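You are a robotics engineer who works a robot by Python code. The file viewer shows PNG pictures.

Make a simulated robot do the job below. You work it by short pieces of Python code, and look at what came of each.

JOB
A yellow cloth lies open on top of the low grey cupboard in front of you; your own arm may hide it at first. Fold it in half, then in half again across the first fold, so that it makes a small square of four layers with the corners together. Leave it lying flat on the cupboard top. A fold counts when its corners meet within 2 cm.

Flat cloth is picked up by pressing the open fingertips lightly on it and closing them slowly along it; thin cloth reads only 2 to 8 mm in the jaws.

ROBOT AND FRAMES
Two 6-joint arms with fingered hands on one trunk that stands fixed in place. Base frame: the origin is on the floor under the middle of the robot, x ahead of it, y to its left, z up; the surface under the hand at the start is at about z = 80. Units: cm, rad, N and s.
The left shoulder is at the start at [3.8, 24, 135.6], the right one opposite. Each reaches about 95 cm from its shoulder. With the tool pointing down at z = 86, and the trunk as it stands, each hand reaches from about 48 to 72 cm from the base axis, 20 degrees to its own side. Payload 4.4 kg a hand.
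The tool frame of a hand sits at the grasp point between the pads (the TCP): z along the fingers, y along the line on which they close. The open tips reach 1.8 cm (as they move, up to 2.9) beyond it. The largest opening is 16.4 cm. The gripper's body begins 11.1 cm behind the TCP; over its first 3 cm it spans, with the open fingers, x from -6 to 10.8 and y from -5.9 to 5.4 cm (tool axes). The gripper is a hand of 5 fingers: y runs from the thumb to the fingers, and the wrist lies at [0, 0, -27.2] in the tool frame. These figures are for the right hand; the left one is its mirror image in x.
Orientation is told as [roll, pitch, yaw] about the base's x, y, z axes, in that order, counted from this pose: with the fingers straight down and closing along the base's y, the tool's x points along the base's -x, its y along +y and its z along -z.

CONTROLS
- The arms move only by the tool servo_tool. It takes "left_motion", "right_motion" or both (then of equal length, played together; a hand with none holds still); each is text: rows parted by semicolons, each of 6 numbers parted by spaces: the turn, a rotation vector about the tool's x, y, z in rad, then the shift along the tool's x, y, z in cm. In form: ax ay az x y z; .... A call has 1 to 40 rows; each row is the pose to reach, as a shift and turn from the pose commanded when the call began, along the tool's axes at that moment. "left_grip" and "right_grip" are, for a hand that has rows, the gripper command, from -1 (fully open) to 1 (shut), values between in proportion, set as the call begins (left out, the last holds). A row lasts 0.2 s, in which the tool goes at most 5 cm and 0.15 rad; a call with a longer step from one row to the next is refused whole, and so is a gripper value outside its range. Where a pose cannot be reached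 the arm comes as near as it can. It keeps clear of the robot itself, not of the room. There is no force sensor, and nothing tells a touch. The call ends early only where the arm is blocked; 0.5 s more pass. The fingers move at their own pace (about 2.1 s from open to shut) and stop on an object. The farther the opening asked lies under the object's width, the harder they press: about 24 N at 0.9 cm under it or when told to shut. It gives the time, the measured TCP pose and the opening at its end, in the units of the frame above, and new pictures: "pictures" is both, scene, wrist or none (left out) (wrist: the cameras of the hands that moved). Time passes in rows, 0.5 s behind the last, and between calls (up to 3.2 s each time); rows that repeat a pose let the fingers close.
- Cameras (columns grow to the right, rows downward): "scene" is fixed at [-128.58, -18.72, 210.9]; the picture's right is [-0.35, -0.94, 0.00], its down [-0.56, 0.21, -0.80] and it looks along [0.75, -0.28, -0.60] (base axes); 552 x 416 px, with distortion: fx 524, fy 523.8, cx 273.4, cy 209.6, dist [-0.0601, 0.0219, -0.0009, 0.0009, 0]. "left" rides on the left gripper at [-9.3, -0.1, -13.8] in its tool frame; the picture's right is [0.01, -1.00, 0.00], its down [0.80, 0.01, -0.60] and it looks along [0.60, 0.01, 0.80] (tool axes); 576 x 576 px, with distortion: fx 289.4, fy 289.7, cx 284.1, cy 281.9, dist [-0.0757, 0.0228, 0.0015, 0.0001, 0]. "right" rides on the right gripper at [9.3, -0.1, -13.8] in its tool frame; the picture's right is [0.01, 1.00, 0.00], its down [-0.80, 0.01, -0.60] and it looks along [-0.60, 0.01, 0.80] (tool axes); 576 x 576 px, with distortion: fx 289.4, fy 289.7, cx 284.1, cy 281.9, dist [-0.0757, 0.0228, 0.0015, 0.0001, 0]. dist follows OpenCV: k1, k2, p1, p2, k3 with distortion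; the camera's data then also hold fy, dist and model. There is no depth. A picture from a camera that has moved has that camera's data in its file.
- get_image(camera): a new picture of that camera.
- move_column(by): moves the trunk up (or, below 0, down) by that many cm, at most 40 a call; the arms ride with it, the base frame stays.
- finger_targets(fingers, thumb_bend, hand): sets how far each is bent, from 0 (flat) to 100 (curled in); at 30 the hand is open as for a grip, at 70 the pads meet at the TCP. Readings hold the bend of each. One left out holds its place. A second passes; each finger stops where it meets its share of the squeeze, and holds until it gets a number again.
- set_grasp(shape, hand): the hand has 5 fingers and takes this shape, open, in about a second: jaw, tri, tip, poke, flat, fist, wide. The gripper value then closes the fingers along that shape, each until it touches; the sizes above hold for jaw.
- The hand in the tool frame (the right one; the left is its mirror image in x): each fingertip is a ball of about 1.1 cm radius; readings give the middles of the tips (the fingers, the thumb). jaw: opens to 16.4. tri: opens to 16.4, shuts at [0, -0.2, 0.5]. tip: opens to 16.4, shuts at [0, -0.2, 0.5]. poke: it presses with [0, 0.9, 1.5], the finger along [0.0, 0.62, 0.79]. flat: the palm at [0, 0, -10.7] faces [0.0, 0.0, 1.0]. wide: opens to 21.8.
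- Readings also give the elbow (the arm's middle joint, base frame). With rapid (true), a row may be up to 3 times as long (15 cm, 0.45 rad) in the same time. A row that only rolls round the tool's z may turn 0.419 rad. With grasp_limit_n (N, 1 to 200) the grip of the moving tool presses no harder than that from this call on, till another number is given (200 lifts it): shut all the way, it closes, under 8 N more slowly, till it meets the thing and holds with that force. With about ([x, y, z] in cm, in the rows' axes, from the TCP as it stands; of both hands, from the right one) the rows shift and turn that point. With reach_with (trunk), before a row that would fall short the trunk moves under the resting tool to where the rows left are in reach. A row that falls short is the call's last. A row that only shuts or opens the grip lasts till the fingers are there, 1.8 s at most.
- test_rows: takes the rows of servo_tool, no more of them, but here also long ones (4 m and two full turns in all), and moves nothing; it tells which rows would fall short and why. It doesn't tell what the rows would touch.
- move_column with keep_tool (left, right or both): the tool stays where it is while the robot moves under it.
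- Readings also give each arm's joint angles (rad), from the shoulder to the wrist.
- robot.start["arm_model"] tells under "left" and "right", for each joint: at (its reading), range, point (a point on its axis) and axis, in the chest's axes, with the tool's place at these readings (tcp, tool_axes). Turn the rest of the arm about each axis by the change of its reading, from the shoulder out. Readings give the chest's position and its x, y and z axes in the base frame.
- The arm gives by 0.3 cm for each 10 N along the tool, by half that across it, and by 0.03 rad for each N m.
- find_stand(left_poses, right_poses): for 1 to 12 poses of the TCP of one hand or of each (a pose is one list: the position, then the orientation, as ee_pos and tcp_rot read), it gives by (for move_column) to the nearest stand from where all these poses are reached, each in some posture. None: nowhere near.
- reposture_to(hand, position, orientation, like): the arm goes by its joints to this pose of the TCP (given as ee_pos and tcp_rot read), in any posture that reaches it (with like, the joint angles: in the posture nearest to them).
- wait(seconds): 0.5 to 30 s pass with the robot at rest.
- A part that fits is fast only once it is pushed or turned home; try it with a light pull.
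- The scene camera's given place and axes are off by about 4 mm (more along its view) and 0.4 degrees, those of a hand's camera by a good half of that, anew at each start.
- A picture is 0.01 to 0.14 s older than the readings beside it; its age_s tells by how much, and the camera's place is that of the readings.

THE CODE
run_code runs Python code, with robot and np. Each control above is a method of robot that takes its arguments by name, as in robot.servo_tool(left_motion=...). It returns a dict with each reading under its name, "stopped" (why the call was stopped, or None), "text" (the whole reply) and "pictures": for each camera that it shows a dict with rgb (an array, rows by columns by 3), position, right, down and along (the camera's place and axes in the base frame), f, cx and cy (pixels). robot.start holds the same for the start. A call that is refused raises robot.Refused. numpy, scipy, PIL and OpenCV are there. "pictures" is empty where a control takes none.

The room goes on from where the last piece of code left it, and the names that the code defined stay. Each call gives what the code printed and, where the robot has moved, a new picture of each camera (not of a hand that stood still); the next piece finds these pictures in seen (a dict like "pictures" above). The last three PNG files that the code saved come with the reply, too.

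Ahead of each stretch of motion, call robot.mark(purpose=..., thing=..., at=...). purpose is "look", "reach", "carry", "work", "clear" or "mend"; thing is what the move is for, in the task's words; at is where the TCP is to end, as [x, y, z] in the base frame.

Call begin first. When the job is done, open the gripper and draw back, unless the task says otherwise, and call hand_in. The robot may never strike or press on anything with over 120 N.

Request:
begin()

```text
The code runs in /workdir/runs/start0.
clock: 0.0
left_ee_pos: [65.43, 24.01, 97.66]
left_tcp_rot: [0.003, 0.003, -0.001]
left_finger_gap: 16.38
left_shape: jaw
left_bend: [30.0, 30.0]
left_fingertips: [[-4.3, 9.18, 0.61], [-1.34, 9.39, 0.63], [1.46, 9.25, 0.63], [4.26, 9.32, 0.59], [-0.11, -9.66, 0.21]]
left_joint angles: [0.904, 0.253, 0.0, 1.063, 0.291, -1.932, 1.717]
left_elbow: [33.09, 28.1, 116.14]
right_ee_pos: [36.44, -55.73, 97.83]
right_tcp_rot: [0.003, 0.004, 0.0]
right_finger_gap: 16.42
right_shape: jaw
right_bend: [30.0, 30.0]
right_fingertips: [[4.32, 9.27, 0.68], [1.44, 9.32, 0.68], [-1.46, 9.26, 0.73], [-4.33, 9.26, 0.69], [-0.02, -9.52, 0.37]]
right_joint angles: [-0.105, 1.384, 0.0, 1.808, -1.777, 1.51, 1.772]
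right_elbow: [3.34, -58.82, 128.11]
trunk travel left (down, up): [-60.0, 14.2]
chest position: [0.98, -0.39, 134.75]
chest axes: [[0.9999, -0.0002, -0.0103], [0.0002, 1.0, 0.0025], [0.0103, -0.0025, 0.9999]]
at 0 s; pictures: scene, right, left
```

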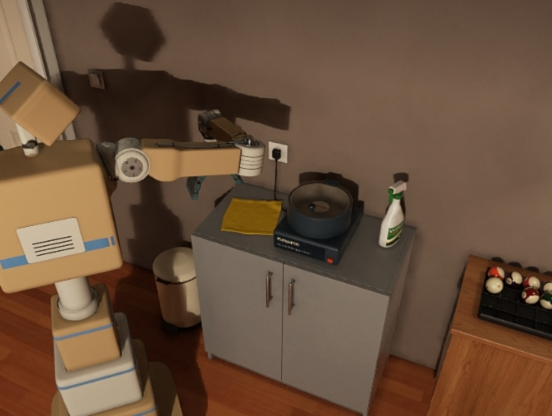

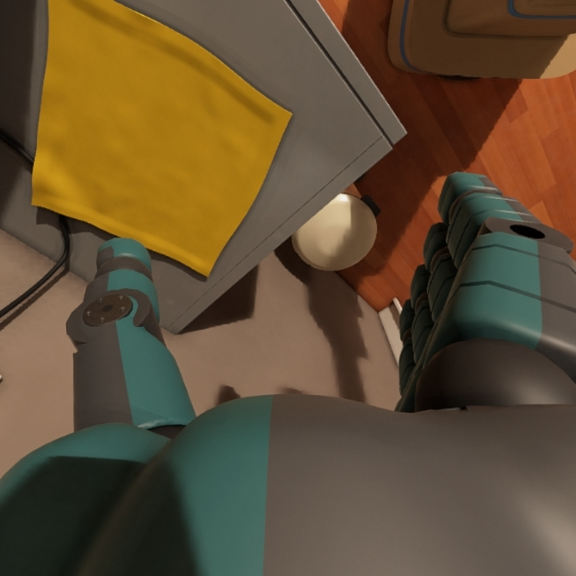

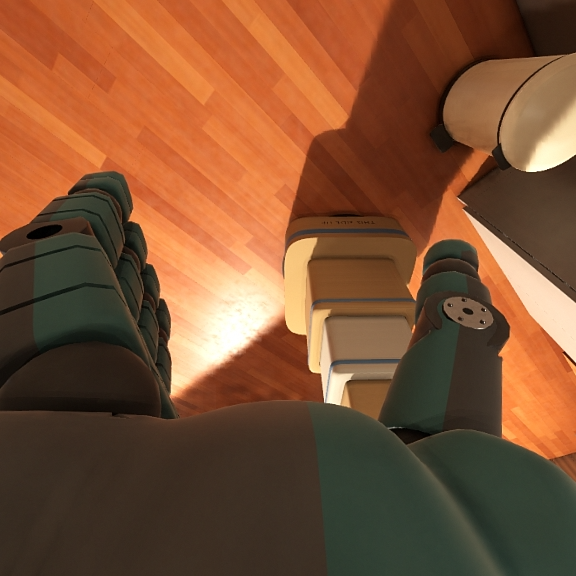

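```python
import numpy as np, cv2
from PIL import Image
s=robot.start
for k,v in s.items():
    if k!='pictures': print(k, v)
for n,p in s['pictures'].items():
    print(n,{k:(v if k!='rgb' else v.shape) for k,v in p.items()})
P=s['pictures']
im=Image.fromarray(P['scene']['rgb']).crop((170,90,430,310)).resize((1300,1100),Image.LANCZOS); im.save('a.png')
im=Image.fromarray(P['right']['rgb']).resize((1152,1152),Image.LANCZOS); im.save('b.png')
```

```text
stopped None
text clock: 0.0
left_ee_pos: [65.43, 24.01, 97.66]
left_tcp_rot: [0.003, 0.003, -0.001]
left_finger_gap: 16.38
left_shape: jaw
left_bend: [30.0, 30.0]
left_fingertips: [[-4.3, 9.18, 0.61], [-1.34, 9.39, 0.63], [1.46, 9.25, 0.63], [4.26, 9.32, 0.59], [-0.11, -9.66, 0.21]]
left_joint angles: [0.904, 0.253, 0.0, 1.063, 0.291, -1.932, 1.717]
left_elbow: [33.09, 28.1, 116.14]
right_ee_pos: [36.44, -55.73, 97.83]
right_tcp_rot: [0.003, 0.004, 0.0]
right_finger_gap: 16.42
right_shape: jaw
right_bend: [30.0, 30.0]
right_fingertips: [[4.32, 9.27, 0.68], [1.44, 9.32, 0.68], [-1.46, 9.26, 0.73], [-4.33, 9.26, 0.69], [-0.02, -9.52, 0.37]]
right_joint angles: [-0.105, 1.384, 0.0, 1.808, -1.777, 1.51, 1.772]
right_elbow: [3.34, -58.82, 128.11]
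trunk travel left (down, up): [-60.0, 14.2]
chest position: [0.98, -0.39, 134.75]
chest axes: [[0.9999, -0.0002, -0.0103], [0.0002, 1.0, 0.0025], [0.0103, -0.0025, 0.9999]]
clock 0.0
left_ee_pos [65.43, 24.01, 97.66]
left_tcp_rot [0.003, 0.003, -0.001]
left_finger_gap 16.38
left_shape jaw
left_bend [30.0, 30.0]
left_fingertips [[-4.3, 9.18, 0.61], [-1.34, 9.39, 0.63], [1.46, 9.25, 0.63], [4.26, 9.32, 0.59], [-0.11, -9.66, 0.21]]
left_joint angles [0.904, 0.253, 0.0, 1.063, 0.291, -1.932, 1.717]
left_elbow [33.09, 28.1, 116.14]
right_ee_pos [36.44, -55.73, 97.83]
right_tcp_rot [0.003, 0.004, 0.0]
right_finger_gap 16.42
right_shape jaw
right_bend [30.0, 30.0]
right_fingertips [[4.32, 9.27, 0.68], [1.44, 9.32, 0.68], [-1.46, 9.26, 0.73], [-4.33, 9.26, 0.69], [-0.02, -9.52, 0.37]]
right_joint angles [-0.105, 1.384, 0.0, 1.808, -1.777, 1.51, 1.772]
right_elbow [3.34, -58.82, 128.11]
trunk travel left (down, up) [-60.0, 14.2]
chest position [0.98, -0.39, 134.75]
chest axes [[0.9999, -0.0002, -0.0103], [0.0002, 1.0, 0.0025], [0.0103, -0.0025, 0.9999]]
arm_model {'left': {'at': [0.90408, 0.25255, 0.0, 1.06343, 0.29077, -1.9326, 1.71758], 'range': [[-1.15192, 2.96706], [-0.40143, 2.56563], [0.0, 0.0], [0.03491, 2.51327], [-2.86234, 2.86234], [-2.00713, 2.00713], [-3.00197, 3.00197]], 'point': [[1.22, 17.38, 0.07], [2.88, 24.34, 0.84], [11.25, 25.78, -5.53], [32.66, 28.43, -18.04], [43.47, 27.72, -16.95], [63.89, 24.72, -8.77], [63.97, 24.7, -14.27]], 'axis': [[0.0017, -0.9561, -0.2931], [0.614, -0.2304, 0.755], [0.0, 0.0, 0.0], [-0.0357, -0.9636, -0.265], [-0.9198, 0.1354, -0.3684], [-0.1462, -0.9893, 0.0016], [-0.0151, 0.0038, 0.9999]], 'slides': [False, False, False, False, False, False, False], 'tcp': [64.3, 24.62, -35.97], 'tool_axes': [[-0.9999, 0.0, -0.0151], [0.0, 1.0, -0.0038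], [0.0151, -0.0038, -0.9999]]}, 'right': {'at': [-0.10472, 1.38317, 0.0, 1.80729, -1.7764, 1.50988, 1.77221], 'range': [[-1.15192, 2.96706], [-0.40143, 2.56563], [0.0, 0.0], [0.03491, 2.51327], [-2.86234, 2.86234], [-2.00713, 2.00713], [-3.00197, 3.00197]], 'point': [[1.21, -16.71, 0.15], [0.99, -23.9, 0.18], [0.48, -34.32, -1.75], [2.37, -58.73, -6.54], [13.16, -59.6, -7.66], [34.88, -55.17, -8.74], [34.96, -55.18, -14.24]], 'axis': [[-0.0017, -0.9546, 0.2979], [-0.9951, 0.0311, 0.094], [0.0, 0.0, 0.0], [0.0866, -0.1855, 0.9788], [0.9786, 0.1999, -0.0487], [-0.2004, 0.9797, -0.0052], [0.013, -0.0026, -0.9999]], 'slides': [False, False, False, False, False, False, False], 'tcp': [35.24, -55.24, -35.94], 'tool_axes': [[-0.9999, -0.0003, -0.013], [-0.0003, 1.0, -0.0026], [0.013, -0.0026, -0.9999]]}}
scene {'position': array([-128.58,  -18.72,  210.9 ]), 'right': array([-0.3495, -0.9369,  0.    ]), 'down': array([-0.5614,  0.2094, -0.8006]), 'along': array([ 0.7501, -0.2798, -0.5992]), 'f': 524.0, 'cx': 273.4, 'cy': 209.6, 'fy': 523.8, 'dist': array([-0.0601,  0.0219, -0.0009,  0.0009,  0.    ]), 'model': 'radial', 'age_s': 0.045, 'rgb': (416, 552, 3)}
right {'position': array([ 26.95, -55.89, 111.56]), 'right': array([-0.0119,  0.9999,  0.0025]), 'down': array([0.8026, 0.0081, 0.5965]), 'along': array([ 0.5965,  0.0091, -0.8026]), 'f': 289.4, 'cx': 284.1, 'cy': 281.9, 'fy': 289.7, 'dist': array([-0.0757,  0.0228,  0.0015,  0.0001,  0.    ]), 'model': 'radial', 'age_s': 0.017, 'rgb': (576, 576, 3)}
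left {'position': array([ 74.75,  23.96, 111.6 ]), 'right': array([-1.210e-02, -9.999e-01,  2.000e-04]), 'down': array([-0.8001,  0.0097,  0.5998]), 'along': array([-0.5998,  0.0071, -0.8001]), 'f': 289.4, 'cx': 284.1, 'cy': 281.9, 'fy': 289.7, 'dist': array([-0.0757,  0.0228,  0.0015,  0.0001,  0.    ]), 'model': 'radial', 'age_s': 0.04, 'rgb': (576, 576, 3)}
at 0 s; pictures: a.png, b.png
```

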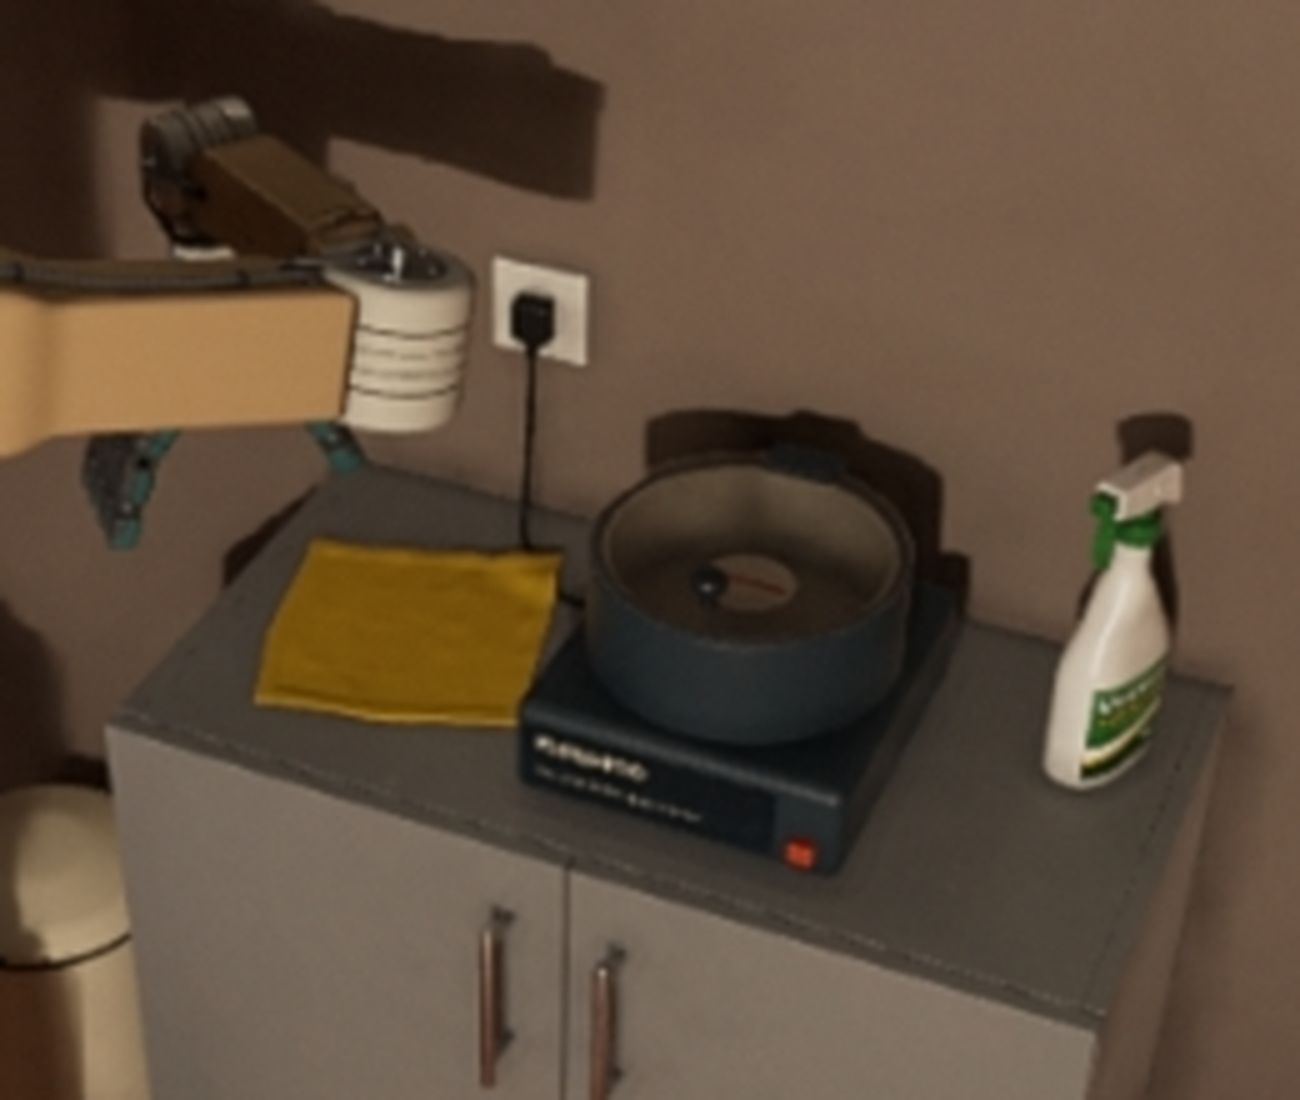

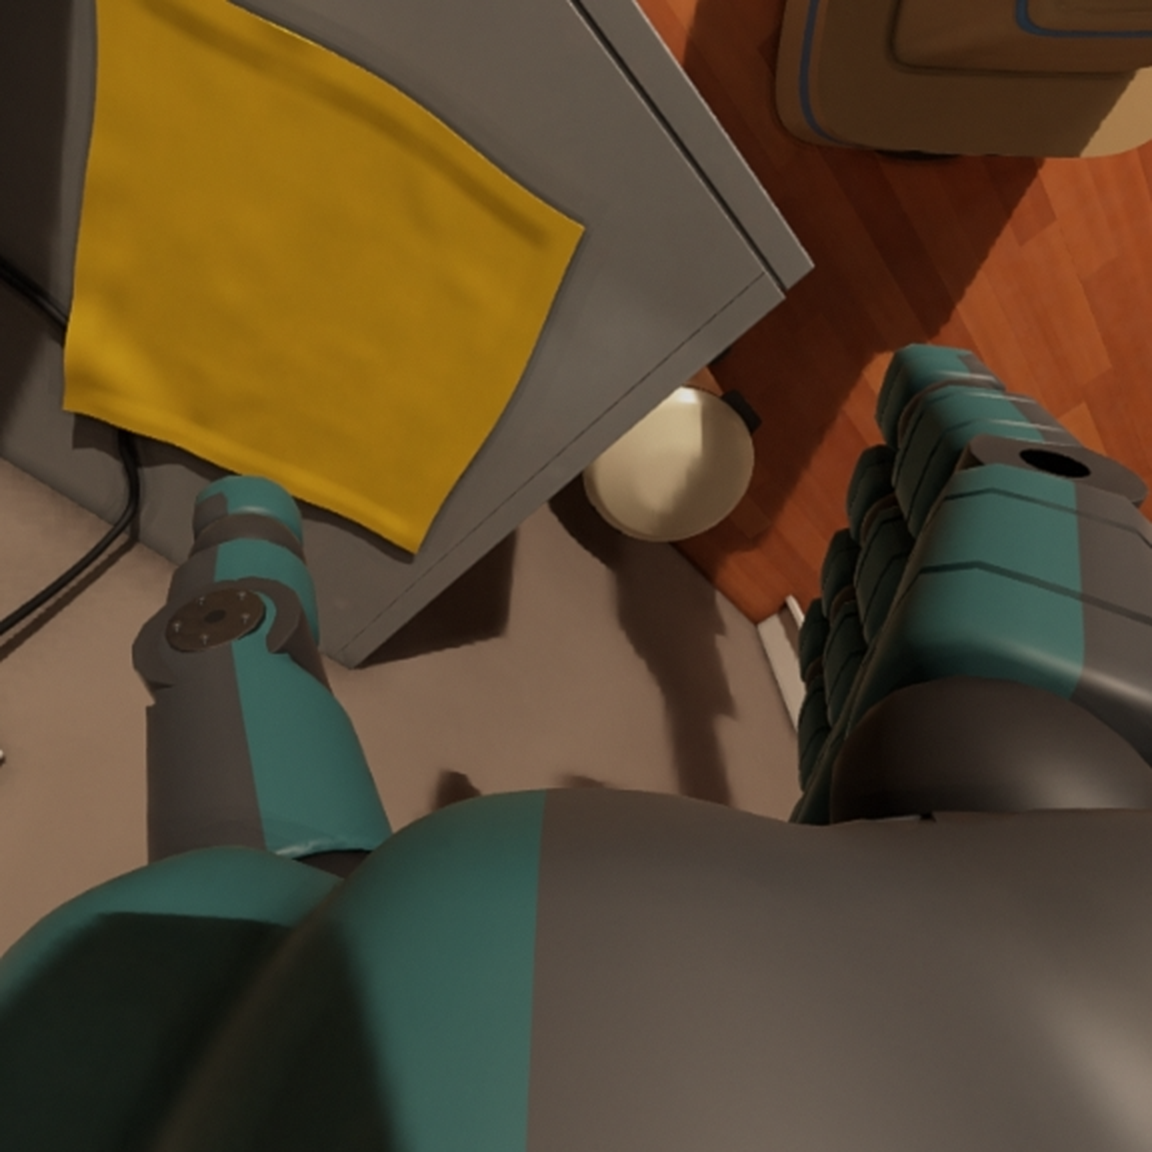

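```python
def ray(c,uv):
    K=np.array([[c['f'],0,c['cx']],[0,c.get('fy',c['f']),c['cy']],[0,0,1]])
    p=cv2.undistortPointsIter(np.array([[uv]],float),K,np.array(c['dist']),None,None,(cv2.TERM_CRITERIA_COUNT|cv2.TERM_CRITERIA_EPS,50,1e-9))[0,0]
    d=p[0]*np.array(c['right'])+p[1]*np.array(c['down'])+np.array(c['along'])
    return np.array(c['position'],float),d/np.linalg.norm(d)
def onz(c,uv,z):
    o,d=ray(c,uv); return o+d*(z-o[2])/d[2]
def tri(*obs):
    A=np.zeros((3,3));b=np.zeros(3);R=[]
    for c,uv in obs:
        o,d=ray(c,uv);M=np.eye(3)-np.outer(d,d);A+=M;b+=M@o;R.append((o,M))
    x=np.linalg.solve(A,b); return x,[round(float(np.linalg.norm(M@(x-o))),2) for o,M in R]
def proj(c,X):
    X=np.atleast_2d(np.array(X,float))-np.array(c['position'])
    Y=np.stack([X@c['right'],X@c['down'],X@c['along']],1)
    K=np.array([[c['f'],0,c['cx']],[0,c.get('fy',c['f']),c['cy']],[0,0,1]])
    return cv2.projectPoints(Y,np.zeros(3),np.zeros(3),K,np.array(c['dist']))[0][:,0]
np.set_printoptions(precision=2,suppress=True)
S0,R0=P['scene'],P['right']
def sc(x,y): return (170+x/5-0.5,90+y/5-0.5)
def rc(x,y): return (x/2-0.5,y/2-0.5)
for n,a,b in [('nearleft',sc(256,702),rc(585,229)),('farleft',sc(316,541),rc(416,554)),('farright',sc(563,553),rc(64,408)),('cupb frontleft',sc(120,705),rc(785,297)),('door',sc(106,722),rc(814,266)),('cupb backleft',sc(345,460),rc(354,668))]:
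    print(n,tri((S0,a),(R0,b)), onz(R0,b,80), onz(S0,a,80))
```

```text
nearleft (array([ 30.1 , -55.29,  79.99]), [0.29, 0.29]) [ 30.17 -55.01  80.  ] [ 29.99 -55.55  80.  ]
farleft (array([ 49.96, -66.3 ,  79.54]), [0.28, 0.28]) [ 49.6  -65.85  80.  ] [ 49.41 -66.43  80.  ]
farright (array([ 38.99, -85.03,  80.8 ]), [0.26, 0.26]) [ 39.15 -85.43  80.  ] [ 40.33 -85.7   80.  ]
cupb frontleft (array([ 32.84, -45.03,  80.61]), [0.22, 0.22]) [ 33.07 -44.6   80.  ] [ 33.39 -45.32  80.  ]
door (array([ 31.45, -43.65,  80.28]), [0.11, 0.11]) [ 31.54 -43.44  80.  ] [ 31.7  -43.79  80.  ]
cupb backleft (array([ 61.35, -72.76,  79.43]), [0.01, 0.01]) [ 60.75 -72.47  80.  ] [ 60.51 -72.52  80.  ]
at 0 s; pictures: none, as the robot has not moved
```

```python
def ortho(c,z=80,x0=0,x1=70,y0=-105,y1=-35,k=14,grid=True,pts=None):
    # picture: up = +x, right = -y
    xs=x1-(np.arange(int((x1-x0)*k))+.5)/k; ys=y1-(np.arange(int((y1-y0)*k))+.5)/k
    X,Y=np.meshgrid(xs,ys,indexing='ij')
    W=np.stack([X,Y,np.full_like(X,z)],-1)-np.array(c['position'])
    a=W@c['right'];b=W@c['down'];d=W@c['along'];u=a/d;v=b/d
    k1,k2,p1,p2,k3=c['dist'];r2=u*u+v*v;f=1+k1*r2+k2*r2*r2
    U=(u*f+2*p1*u*v+p2*(r2+2*u*u))*c['f']+c['cx'];V=(v*f+p1*(r2+2*v*v)+2*p2*u*v)*c.get('fy',c['f'])+c['cy']
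    U[(d<=0)|(r2>3)]=-10
    im=cv2.remap(c['rgb'],U.astype(np.float32),V.astype(np.float32),cv2.INTER_CUBIC)
    if grid:
        for x in range(int(np.ceil(x0/5)*5),int(x1)+1,5):
            r=int((x1-x)*k); ov=im.copy(); cv2.line(ov,(0,r),(im.shape[1],r),(255,255,255),1); im=cv2.addWeighted(ov,.25,im,.75,0); cv2.putText(im,str(x),(2,r-2),0,.45,(0,255,255),1)
        for y in range(int(np.ceil(y0/5)*5),int(y1)+1,5):
            q=int((y1-y)*k); ov=im.copy(); cv2.line(ov,(q,0),(q,im.shape[0]),(255,255,255),1); im=cv2.addWeighted(ov,.25,im,.75,0); cv2.putText(im,str(y),(q+2,12),0,.45,(0,255,255),1)
    for p in (pts or []):
        cv2.circle(im,(int((y1-p[1])*k),int((x1-p[0])*k)),4,(255,0,255),1)
    return im
Image.fromarray(ortho(S0)).save('a.png');Image.fromarray(ortho(R0)).save('b.png')
```

```text
at 0 s; pictures: a.png, b.png
```

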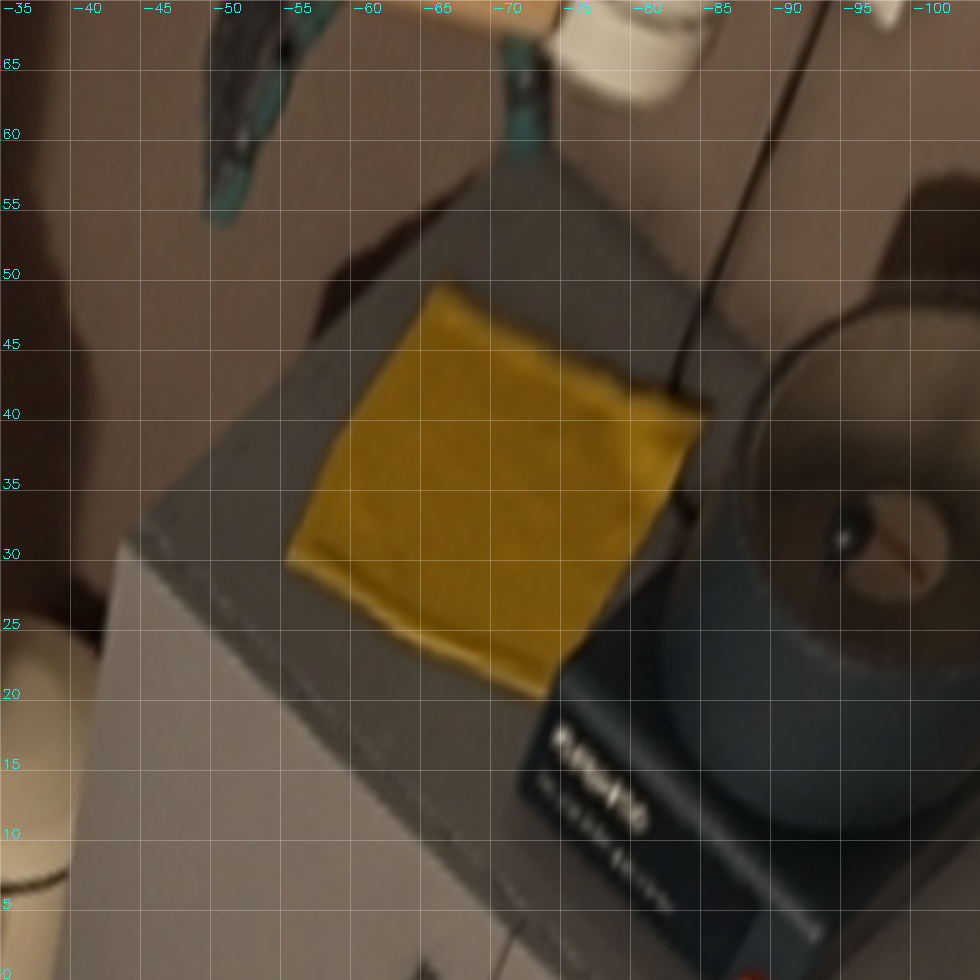

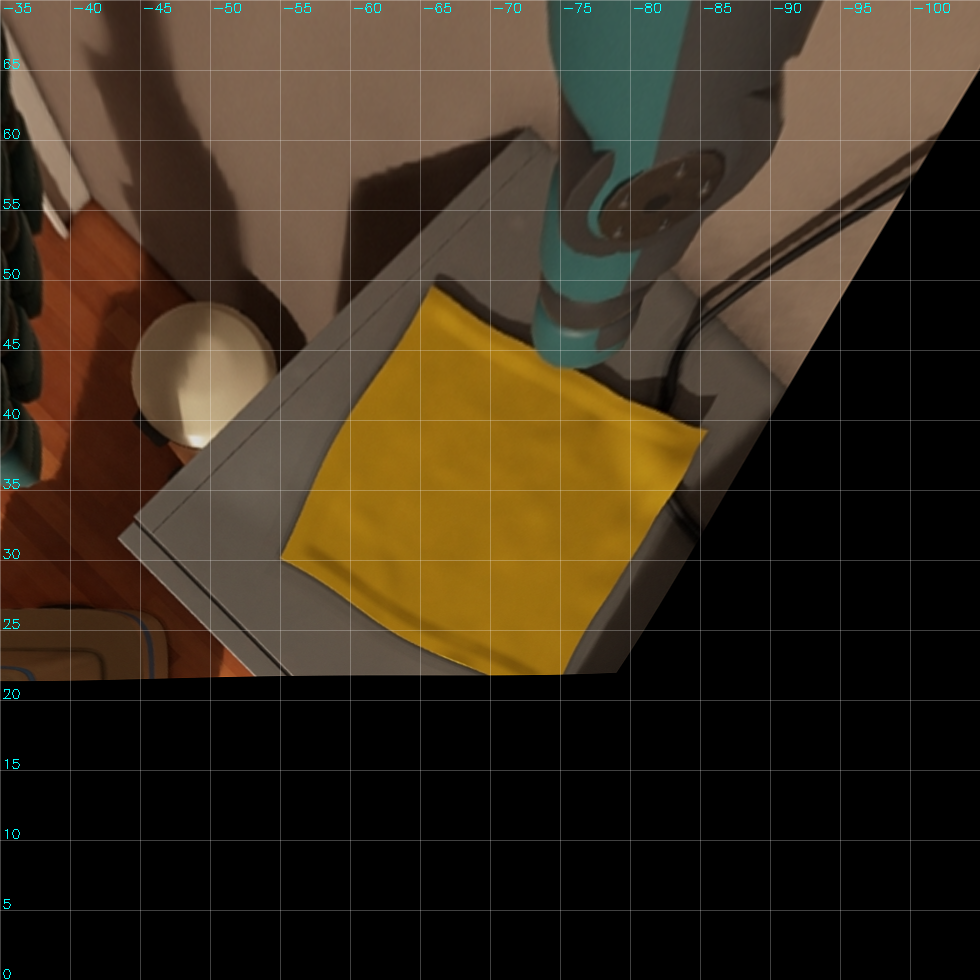

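```python
import time
R1=robot.get_image(camera='right')['pictures']['right']; S1=robot.get_image(camera='scene')['pictures']['scene']
im=((R0['rgb'].astype(float)+R1['rgb'])/2)
im=(255*(im/255)**0.7).astype(np.uint8)
Image.fromarray(im).crop((0,0,320,320)).resize((1280,1280),Image.BICUBIC).save('a.png')
im=((S0['rgb'].astype(float)+S1['rgb'])/2)
im=(255*(im/255)**0.55).astype(np.uint8)
Image.fromarray(im).crop((210,160,380,280)).resize((1360,960),Image.BICUBIC).save('b.png')
```

```text
at 0 s; pictures: a.png, b.png
```

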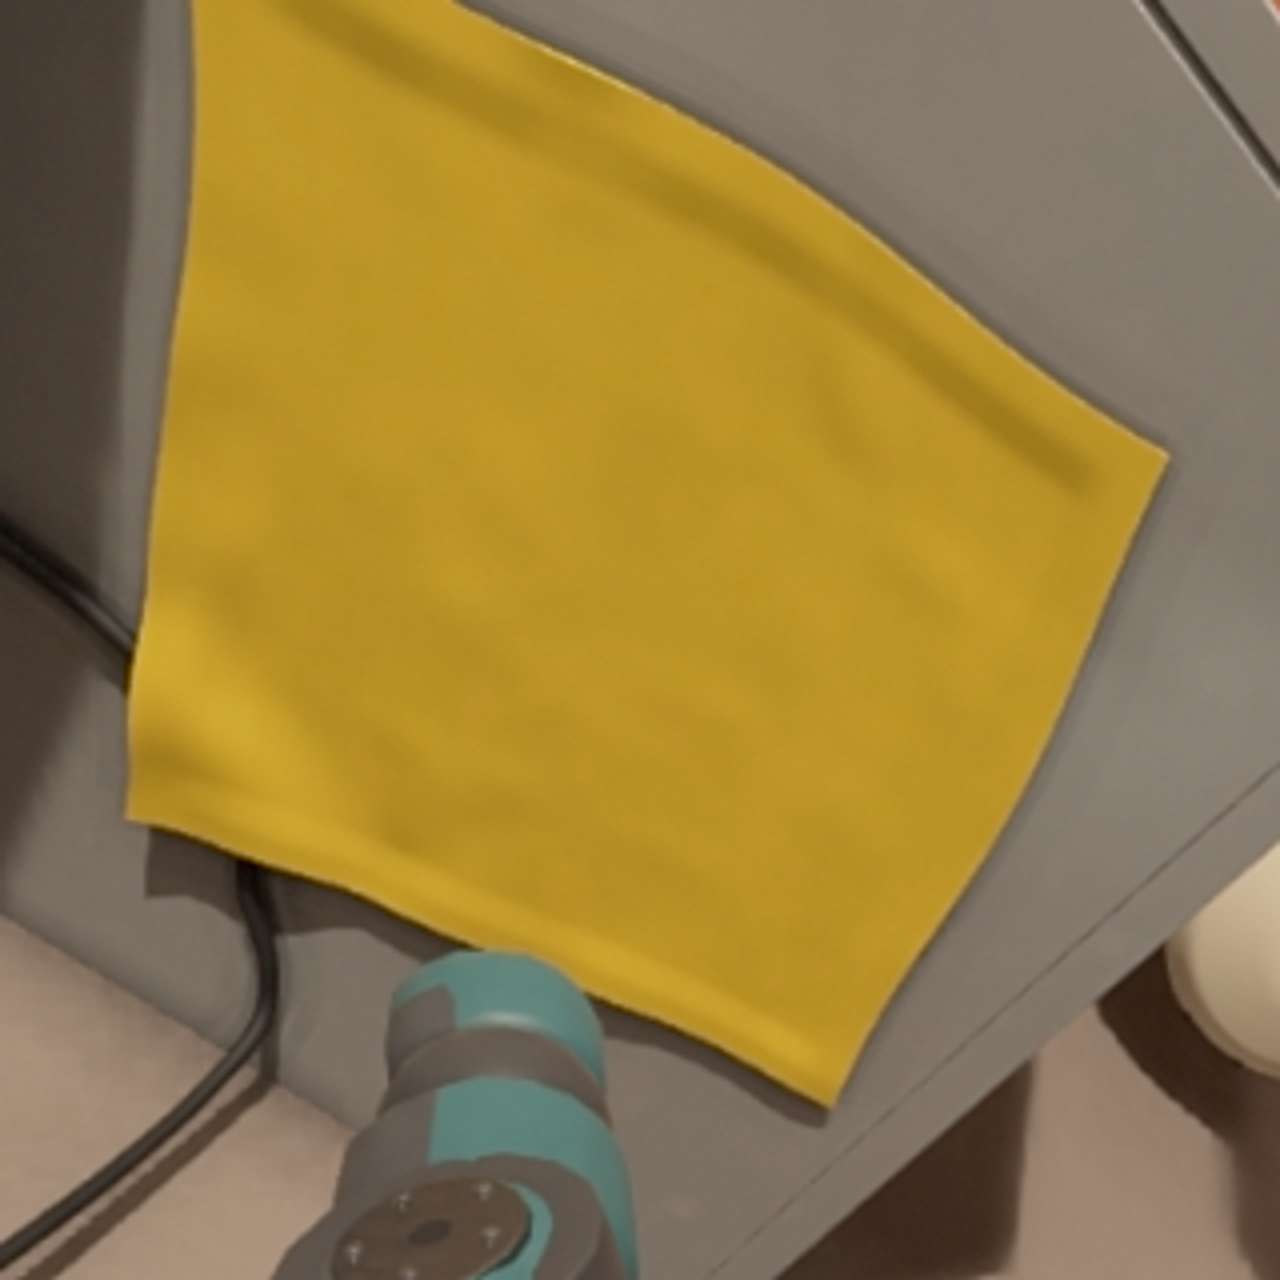

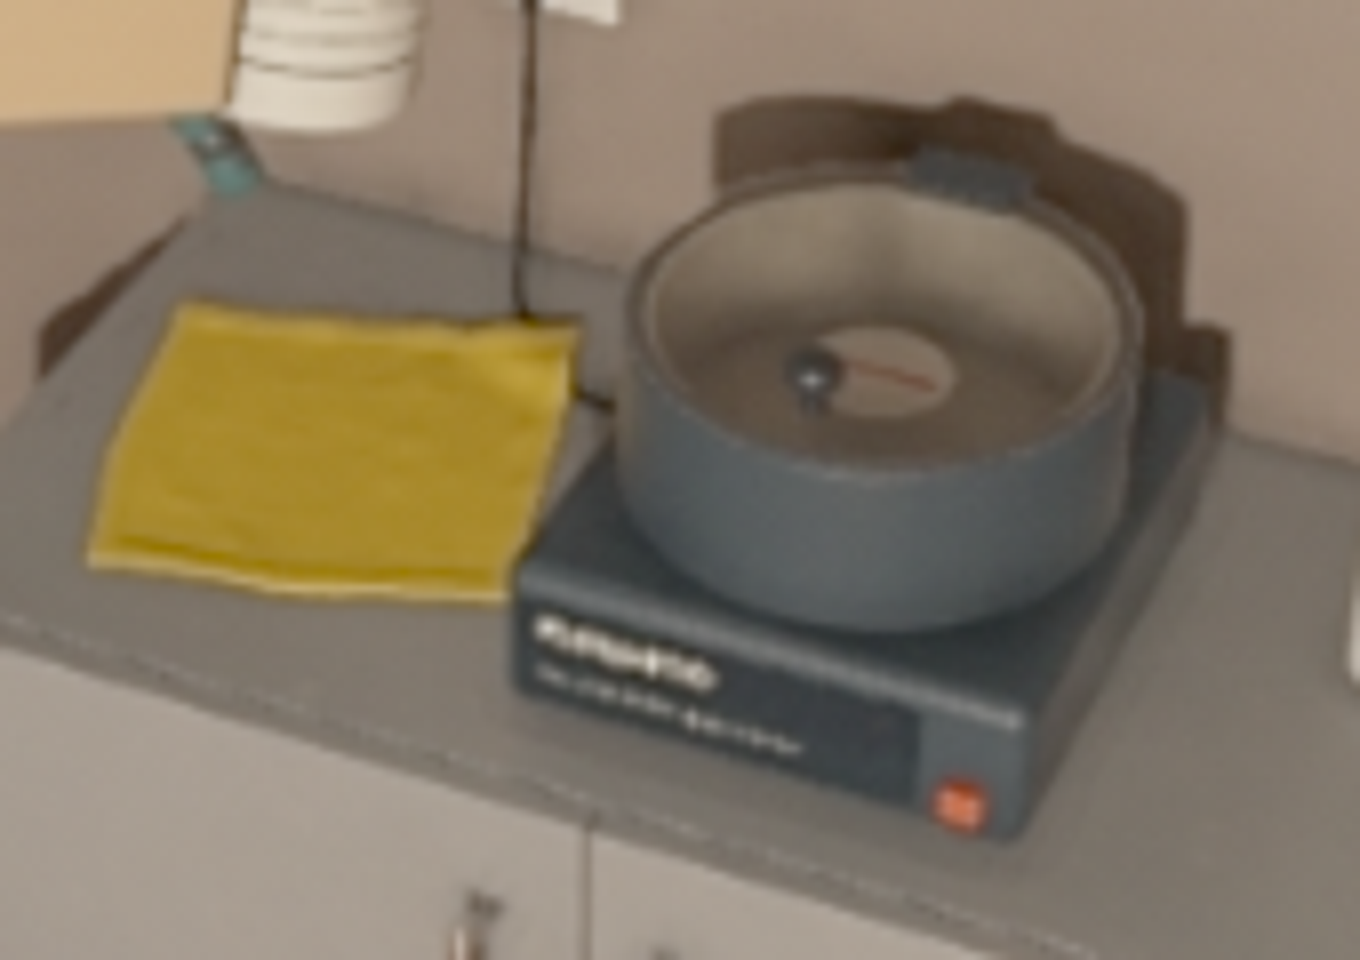

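```python
def s8(x,y): return (210+x/8-0.5,160+y/8-0.5)
fl=onz(S0,s8(515,690),80.3); fr=onz(S0,s8(1020,838),80.3); print('plate FL',fl,'FR',fr)
for z in (85,86,87,88): print(z,onz(S0,s8(520,565),z),onz(S0,s8(1025,715),z),onz(S0,s8(1205,385),z),onz(S0,s8(612,440),z))
for z in (94,96,98,100):
    pts=np.array([onz(S0,s8(*p),z) for p in [(625,320),(1143,330),(880,472),(880,163),(700,420),(1080,420),(700,215)]])
    A=np.c_[2*pts[:,:2],np.ones(len(pts))];b=(pts[:,:2]**2).sum(1);c=np.linalg.lstsq(A,b,rcond=None)[0];print(z,c[:2],np.sqrt(c[2]+c[0]**2+c[1]**2))
for z in (86,87,88):
    pts=np.array([onz(S0,s8(*p),z) for p in [(622,480),(1128,490),(880,632),(700,580),(1060,585)]])
    A=np.c_[2*pts[:,:2],np.ones(len(pts))];b=(pts[:,:2]**2).sum(1);c=np.linalg.lstsq(A,b,rcond=None)[0];print('bot',z,c[:2],np.sqrt(c[2]+c[0]**2+c[1]**2))
print('D',onz(S0,s8(503,602),80.3),onz(S0,s8(503,602),80))
import inspect
print([m for m in dir(robot) if not m.startswith('_')])
```

```text
plate FL [ 13.3  -71.84  80.3 ] FR [ -4.47 -89.82  80.3 ]
85 [ 16.64 -73.34  85.  ] [ -1.58 -91.1   85.  ] [  18.04 -110.76   85.  ] [ 24.25 -81.05  85.  ]
86 [ 15.49 -72.9   86.  ] [ -2.59 -90.52  86.  ] [  16.87 -110.02   86.  ] [ 23.03 -80.56  86.  ]
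87 [ 14.34 -72.47  87.  ] [ -3.6  -89.95  87.  ] [  15.71 -109.29   87.  ] [ 21.82 -80.06  87.  ]
88 [ 13.18 -72.04  88.  ] [ -4.61 -89.37  88.  ] [  14.54 -108.56   88.  ] [ 20.6  -79.57  88.  ]
94 [ 18.22 -92.53] 12.395577616783745
96 [ 15.71 -91.27] 12.183506143442681
98 [ 13.2  -90.01] 11.971434670101667
100 [ 10.68 -88.74] 11.75936319676024
bot 86 [ 16.47 -91.63] 12.2842656449118
bot 87 [ 15.31 -91.04] 12.185912837505823
bot 88 [ 14.15 -90.46] 12.087560030100265
D [ 19.67 -73.59  80.3 ] [ 20.01 -73.72  80.  ]
['Refused', 'start']
at 0 s; pictures: none, as the robot has not moved
```

```python
from scipy.spatial.transform import Rotation as Rot
from scipy.optimize import least_squares
AM=s['arm_model']['right']
Q0=np.array(AM['at']);RNG=np.array(AM['range'])
TD=np.diag([-1.,1,-1])
def rpy2R(r): return Rot.from_euler('xyz',r).as_matrix()@TD
def R2rpy(R): return Rot.from_matrix(R@TD).as_euler('xyz')
def fk(q,cp=None,ca=None,full=False):
    cp=np.array(s['chest position'] if cp is None else cp);ca=np.array(s['chest axes'] if ca is None else ca).T
    R=np.eye(3);t=np.zeros(3);pts=[]
    for i in range(7):
        a=np.array(AM['axis'][i]);p=np.array(AM['point'][i]);pts.append(cp+ca@(R@p+t))
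        if np.linalg.norm(a)<.5: continue
        Ri=Rot.from_rotvec(a/np.linalg.norm(a)*(q[i]-Q0[i])).as_matrix()
        t=t+R@(p-Ri@p);R=R@Ri
    pos=cp+ca@(R@np.array(AM['tcp'])+t);Rt=ca@R@np.array(AM['tool_axes']).T
    return (pos,Rt,pts) if full else (pos,Rt)
print(fk(Q0),R2rpy(fk(Q0)[1]))
idx=[0,1,3,4,5,6]
def ik(pos,R,q0=Q0,dz=0,cp=None):
    cp=np.array(s['chest position'] if cp is None else cp)+[0,0,dz]
    def f(x):
        q=np.zeros(7);q[idx]=x;p,Rt=fk(q,cp)
        return np.r_[p-pos,30*Rot.from_matrix(Rt@R.T).as_rotvec()]
    r=least_squares(f,np.clip(np.array(q0)[idx],RNG[idx,0]+1e-3,RNG[idx,1]-1e-3),bounds=(RNG[idx,0],RNG[idx,1]))
    q=np.zeros(7);q[idx]=r.x;return q,round(float(np.linalg.norm(r.fun)),2)
def Rg(yaw,tilt=0,tx=0):
    # yaw deg; tilt: fingers lean toward tool +y (deg); tx: lean toward tool +x
    return rpy2R([0,0,np.radians(yaw)])@Rot.from_euler('x',-tilt,degrees=True).as_matrix()@Rot.from_euler('y',tx,degrees=True).as_matrix()
for name,pos,R in [('far,-119',[42.5,-74.6,82],Rg(-119,8)),('near,-119',[25,-65,83],Rg(-119,8)),('near,-119 t45',[25,-65,83],Rg(-119,45)),
   ('far,61',[42.5,-74.6,82],Rg(61,-8)),('near,61',[25,-65,83],Rg(61,-8)),('near,61 t45',[25,-65,83],Rg(61,-45)),
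   ('right,-28',[30.5,-78,82],Rg(-28,0)),('left,-28',[39,-60,83],Rg(-28,0)),('left,-28 t45',[39,-60,83],Rg(-28,-45)),
   ('right,-208',[30.5,-78,82],Rg(-208,8)),('left,-208',[39,-60,83],Rg(-208,45))]:
    for dz in (0,-15,-28):
        q,e=ik(np.array(pos,float),R,dz=dz); print(name,dz,q,e,fk(q,np.array(s['chest position'])+[0,0,dz],full=True)[2][3])
```

```text
(array([ 35.84, -55.55,  98.31]), array([[-1., -0.,  0.],
       [-0.,  1., -0.],
       [-0., -0., -1.]])) [-0. -0.  0.]
far,-119 0 [ 0.36  0.97  0.    0.66 -2.18  1.22  3.  ] 0.39 [ 15.42 -52.56 117.56]
far,-119 -15 [ 0.42  1.17  0.    0.77 -2.06  1.51  3.  ] 3.23 [ 15.17 -55.84 109.31]
far,-119 -28 [ 0.59  1.3   0.    0.78 -2.07  1.75  3.  ] 3.95 [ 16.53 -56.84 102.58]
near,-119 0 [-0.52  1.27  0.    1.37 -1.49  0.89  3.  ] 7.51 [ -6.14 -57.66 125.71]
near,-119 -15 [-1.06  2.1   0.    1.55 -0.62  0.56  3.  ] 6.05 [  8.96 -56.49 132.25]
near,-119 -28 [-0.71  2.06  0.    1.26 -0.74  1.19  3.  ] 11.46 [  7.47 -56.46 120.43]
near,-119 t45 0 [-0.83  1.04  0.    1.83 -0.11 -0.39  1.42] 0.0 [-16.5  -52.82 123.62]
near,-119 t45 -15 [-1.15  1.68  0.    2.11 -0.46 -0.75  2.35] 4.99 [ -4.49 -58.74 126.09]
near,-119 t45 -28 [-1.15  1.86  0.    2.39 -0.33 -1.27  2.36] 14.24 [  1.3  -58.57 115.71]
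far,61 0 [ 0.33  0.97  0.    0.71 -2.18  1.23 -0.1 ] 0.0 [ 14.61 -52.74 117.31]
far,61 -15 [ 0.22  1.23  0.    1.07 -1.98  1.46  0.1 ] 0.0 [ 10.3  -57.26 109.21]
far,61 -28 [ 0.29  1.43  0.    1.14 -1.82  1.62  0.15] 0.0 [ 10.02 -58.84 103.4 ]
near,61 0 [-0.53  1.28  0.    1.65 -1.93  0.95  0.45] 0.0 [ -6.32 -57.72 126.09]
near,61 -15 [-0.81  1.93  0.    1.68 -1.25  0.71  0.39] 4.94 [  4.36 -58.05 130.16]
near,61 -28 [-0.42  1.93  0.    1.48 -1.17  1.3   0.3 ] 10.37 [  5.07 -57.75 118.13]
near,61 t45 0 [-0.78  1.1   0.    1.75 -2.86  0.33  1.1 ] 3.3 [-14.51 -54.11 124.07]
near,61 t45 -15 [-0.87  1.67  0.    2.08 -2.86  0.73  1.72] 9.49 [ -2.83 -59.22 124.24]
near,61 t45 -28 [-0.8   1.93  0.    2.43 -2.86  1.29  2.05] 15.57 [  4.32 -58.07 117.12]
right,-28 0 [ 0.14  1.09  0.    0.72 -2.    1.31  1.34] 0.0 [  8.87 -55.38 118.97]
right,-28 -15 [-0.07  1.41  0.    1.07 -1.68  1.43  1.54] 0.0 [  4.04 -59.25 114.  ]
right,-28 -28 [-0.22  1.74  0.    1.12 -1.32  1.45  1.54] 0.0 [  3.74 -59.31 112.26]
left,-28 0 [ 0.07  0.94  0.    1.36 -2.21  1.51  1.91] 0.0 [  7.29 -52.68 114.12]
left,-28 -15 [ 0.05  1.27  0.    1.59 -1.87  1.62  2.09] 0.0 [  6.28 -58.04 109.59]
left,-28 -28 [ 0.09  1.58  0.    1.63 -1.55  1.65  2.14] 0.0 [  6.33 -59.56 107.59]
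left,-28 t45 0 [ 0.16  0.74  0.    1.46 -2.86  1.87  1.96] 9.49 [ 10.44 -47.87 109.55]
left,-28 t45 -15 [ 0.17  0.87  0.    1.69 -2.86  2.01  1.95] 7.7 [ 10.39 -51.14  98.02]
left,-28 t45 -28 [ 0.07  1.44  0.    1.99 -2.19  2.01  2.29] 9.84 [  6.35 -59.31 102.6 ]
right,-208 0 [ 0.09  1.07  0.    0.89 -2.16  1.32 -1.63] 0.0 [  7.56 -55.17 118.12]
right,-208 -15 [-0.08  1.4   0.    1.19 -1.83  1.45 -1.47] 0.0 [  3.76 -59.23 113.8 ]
right,-208 -28 [-0.72  2.08  0.    1.21 -0.94  1.12 -1.6 ] 0.0 [  8.12 -56.08 121.02]
left,-208 0 [ 0.16  0.74  0.    1.46 -2.86  1.87 -1.18] 9.49 [ 10.43 -47.88 109.55]
left,-208 -15 [ 0.17  0.87  0.    1.69 -2.86  2.01 -1.19] 7.7 [ 10.39 -51.14  98.02]
left,-208 -28 [-0.66  2.57  0.    1.89 -1.38  1.06 -0.63] 7.63 [ 17.29 -45.38 130.54]
at 0 s; pictures: none, as the robot has not moved
```

```python
def maxtilt(p0,p1,yaw,sgn,dz,tx=0):
    q,e=ik(np.array(p0,float),Rg(yaw,0,tx),dz=dz)
    if e>0.1: return ('start',e)
    best=None
    for T in (0,10,20,25,30,35,40,45,50,60):
        qq=q.copy();ok=True
        for a in np.linspace(0,1,6)[1:]:
            p=np.array(p0)*(1-a)+np.array(p1)*a+[0,0,6*np.sin(np.pi*a)]
            qq,e=ik(p,Rg(yaw,sgn*T*a,tx),qq,dz=dz)
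            if e>0.1: ok=False;break
        if ok: best=(best or [])+[T]; ql=qq
    return best,(ql if best else None)
for dz in (12,0,-10,-20,-30):
    print(dz,'f1 thumb out',maxtilt([30.6,-77.3,82.5],[38.6,-62.7,83.5],-29,-1,dz))
    print(dz,'f2 thumb out',maxtilt([44.8,-69.5,82.5],[29.7,-61.2,84],61,-1,dz))
    print(dz,'f2 fing out',maxtilt([44.8,-69.5,82.5],[29.7,-61.2,84],-119,1,dz))
```

```text
12 f1 thumb out ('start', 1.75)
12 f2 thumb out ('start', 2.91)
12 f2 fing out ('start', 2.91)
0 f1 thumb out ([0, 10, 20, 25], array([ 0.2 ,  0.74,  0.  ,  1.35, -2.82,  1.76,  1.94]))
0 f2 thumb out ([0, 10, 20, 25, 30, 35], array([-0.68,  1.11,  0.  ,  1.92, -2.74,  0.66,  1.03]))
0 f2 fing out ('start', 0.8)
-10 f1 thumb out ([0, 10, 20, 25], array([ 0.21,  0.9 ,  0.  ,  1.55, -2.64,  1.96,  2.01]))
-10 f2 thumb out ([0], array([-0.42,  1.55,  0.  ,  1.74, -1.63,  1.17,  0.56]))
-10 f2 fing out ('start', 2.9)
-20 f1 thumb out ([0, 10], array([ 0.15,  1.31,  0.  ,  1.61, -1.98,  1.81,  2.13]))
-20 f2 thumb out (None, None)
-20 f2 fing out ('start', 3.99)
-30 f1 thumb out (None, None)
-30 f2 thumb out (None, None)
-30 f2 fing out ('start', 4.02)
at 0 s; pictures: none, as the robot has not moved
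```

```python
from scipy.spatial.transform import Slerp
cmd={'p':np.array(s['right_ee_pos'],float),'R':rpy2R(s['right_tcp_rot'])}
LOG=[]
def rows_for(poses):
    out=[]
    for p,R in poses:
        rv=Rot.from_matrix(cmd['R'].T@R).as_rotvec(); d=cmd['R'].T@(np.array(p)-cmd['p'])
        out.append(' '.join('%.4f'%x for x in np.r_[rv,d]))
    return '; '.join(out)
def line(p1,R1,n,p0=None,R0=None,ease=True,bump=0):
    p0=cmd['p'] if p0 is None else np.array(p0,float);R0=cmd['R'] if R0 is None else R0
    sl=Slerp([0,1],Rot.from_matrix([R0,R1]));out=[]
    for i in range(1,n+1):
        a=i/n
        if ease: a=0.5*a+0.5*(3*a*a-2*a**3)
        out.append((p0*(1-a)+np.array(p1,float)*a+np.array([0,0,bump*np.sin(np.pi*a)]),sl(min(a,1)).as_matrix()))
    return out
def report(r):
    global last
    last=r;LOG.append(r)
    p=np.array(r['right_ee_pos']);R=rpy2R(r['right_tcp_rot'])
    print('t',r['clock'],'stopped',r['stopped'],'pos',p,'err',p-cmd['p'],'rot err',np.round(Rot.from_matrix(cmd['R'].T@R).as_rotvec(degrees=True),2),'gap',r['right_finger_gap'],'bend',r['right_bend'])
    print(' tips',r['right_fingertips'],'q',r['right_joint angles'])
    print(' tips world',np.round(np.array(r['right_fingertips'])@R.T+p,2).tolist())
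def go(poses,grip=None,**kw):
    a=dict(right_motion=rows_for(poses),**kw)
    if grip is not None: a['right_grip']=float(grip)
    r=robot.servo_tool(**a)
    cmd['p']=np.array(poses[-1][0],float);cmd['R']=poses[-1][1]
    report(r);return r
def test(poses): print(robot.test_rows(right_motion=rows_for(poses))['text'])
YAW1=-28.7
ps=line([31.4,-75.8,90],Rg(YAW1),9,bump=1.5)
test(ps)
robot.mark(purpose='reach',thing='yellow cloth, middle of its right edge',at=[31.4,-75.8,90])
r=go(ps,grip=0.25)
print(r['text'])
```

```text
every row is in reach
right fingertips at the last pose, as now bent (base frame): [[31.8, -65.5, 89.5], [34.3, -66.9, 89.5], [36.8, -68.2, 89.5], [39.3, -69.6, 89.5], [26.5, -84.1, 89.8]]
t 3.1 stopped None pos [ 31.16 -75.63  90.44] err [-0.24  0.17  0.44] rot err [-0.17  0.29  0.06] gap 6.25 bend [55.0, 55.0]
 tips [[4.29, 4.24, 0.56], [1.35, 4.18, 0.57], [-1.41, 4.14, 0.65], [-4.3, 4.23, 0.6], [0.04, -4.48, 0.31]] q [-0.079, 1.293, 0.0, 1.115, -1.784, 1.377, 1.604]
 tips world [[29.44, -69.85, 89.91], [31.99, -71.31, 89.89], [34.39, -72.68, 89.8], [36.96, -73.99, 89.83], [28.97, -79.54, 90.12]]
clock: 3.1
left_ee_pos: [65.39, 24.05, 97.68]
left_tcp_rot: [0.003, 0.003, -0.001]
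left_finger_gap: 16.38
left_shape: jaw
left_bend: [30.0, 30.0]
left_fingertips: [[-4.3, 9.18, 0.61], [-1.34, 9.39, 0.63], [1.46, 9.25, 0.63], [4.26, 9.32, 0.59], [-0.11, -9.66, 0.21]]
left_joint angles: [0.904, 0.255, 0.0, 1.061, 0.291, -1.932, 1.716]
left_elbow: [33.39, 28.29, 116.26]
right_ee_pos: [31.16, -75.63, 90.44]
right_tcp_rot: [0.003, 0.005, -0.502]
right_finger_gap: 6.25
right_shape: jaw
right_bend: [55.0, 55.0]
right_fingertips: [[4.29, 4.24, 0.56], [1.35, 4.18, 0.57], [-1.41, 4.14, 0.65], [-4.3, 4.23, 0.6], [0.04, -4.48, 0.31]]
right_joint angles: [-0.079, 1.293, 0.0, 1.115, -1.784, 1.377, 1.604]
right_elbow: [3.49, -58.29, 124.99]
right joints allow a turn about the tool's z of: [1.396, -4.538]
trunk travel left (down, up): [-60.0, 14.2]
chest position: [0.82, -0.47, 134.77]
chest axes: [[0.9999, 0.0, -0.01], [0.0, 1.0, 0.0033], [0.01, -0.0033, 0.9999]]
at 3 s; pictures: scene, right
```

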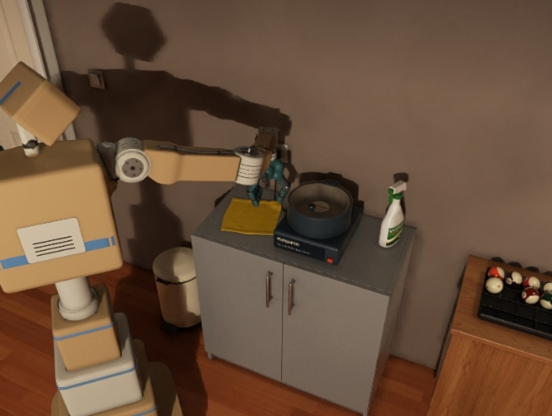

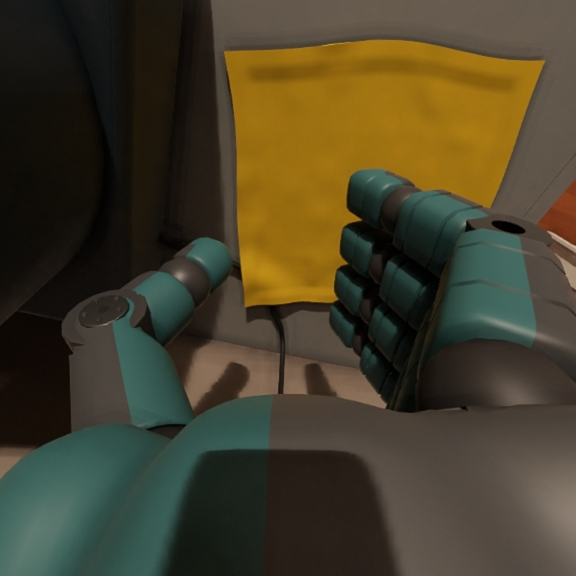

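```python
cmd['p']=np.array(last['right_ee_pos'],float);cmd['R']=rpy2R(last['right_tcp_rot'])
R2=seen['right'];S2=seen['scene']
def gam(c,g=0.55): return (255*(c['rgb']/255.)**g).astype(np.uint8)
def zoom(c,box,k,name,g=0.7,marks=None):
    im=np.array(Image.fromarray(gam(c,g)).crop(box).resize((int((box[2]-box[0])*k),int((box[3]-box[1])*k)),Image.BICUBIC))
    if marks is not None:
        for m in marks: cv2.circle(im,(int((m[0]+.5-box[0])*k),int((m[1]+.5-box[1])*k)),3,(255,0,255),-1)
    Image.fromarray(im).save(name)
zoom(R2,(0,0,576,420),2.5,'a.png',0.45)
zoom(S2,(210,110,370,270),7,'b.png',0.55)
Image.fromarray(ortho(R2,x0=10,x1=60,y0=-95,y1=-45,k=20)).save('c.png')
def ymask(c):
    h=cv2.cvtColor(c['rgb'],cv2.COLOR_RGB2HSV); return ((h[...,0]>14)&(h[...,0]<32)&(h[...,1]>170)&(h[...,2]>60))
for n,a,b in [('A',(291.7,114),(544,60)),('C',(31.6,204),(245,306))]:
    print(n,tri((R0,a),(R2,b)))
print(onz(R2,(224.5,51),80.2))
```

```text
A (array([ 30.2 , -55.06,  80.14]), [0.04, 0.04])
C (array([ 38.8 , -84.45,  81.1 ]), [0.02, 0.02])
[ 19.83 -74.15  80.2 ]
at 3 s; pictures: a.png, b.png, c.png
```

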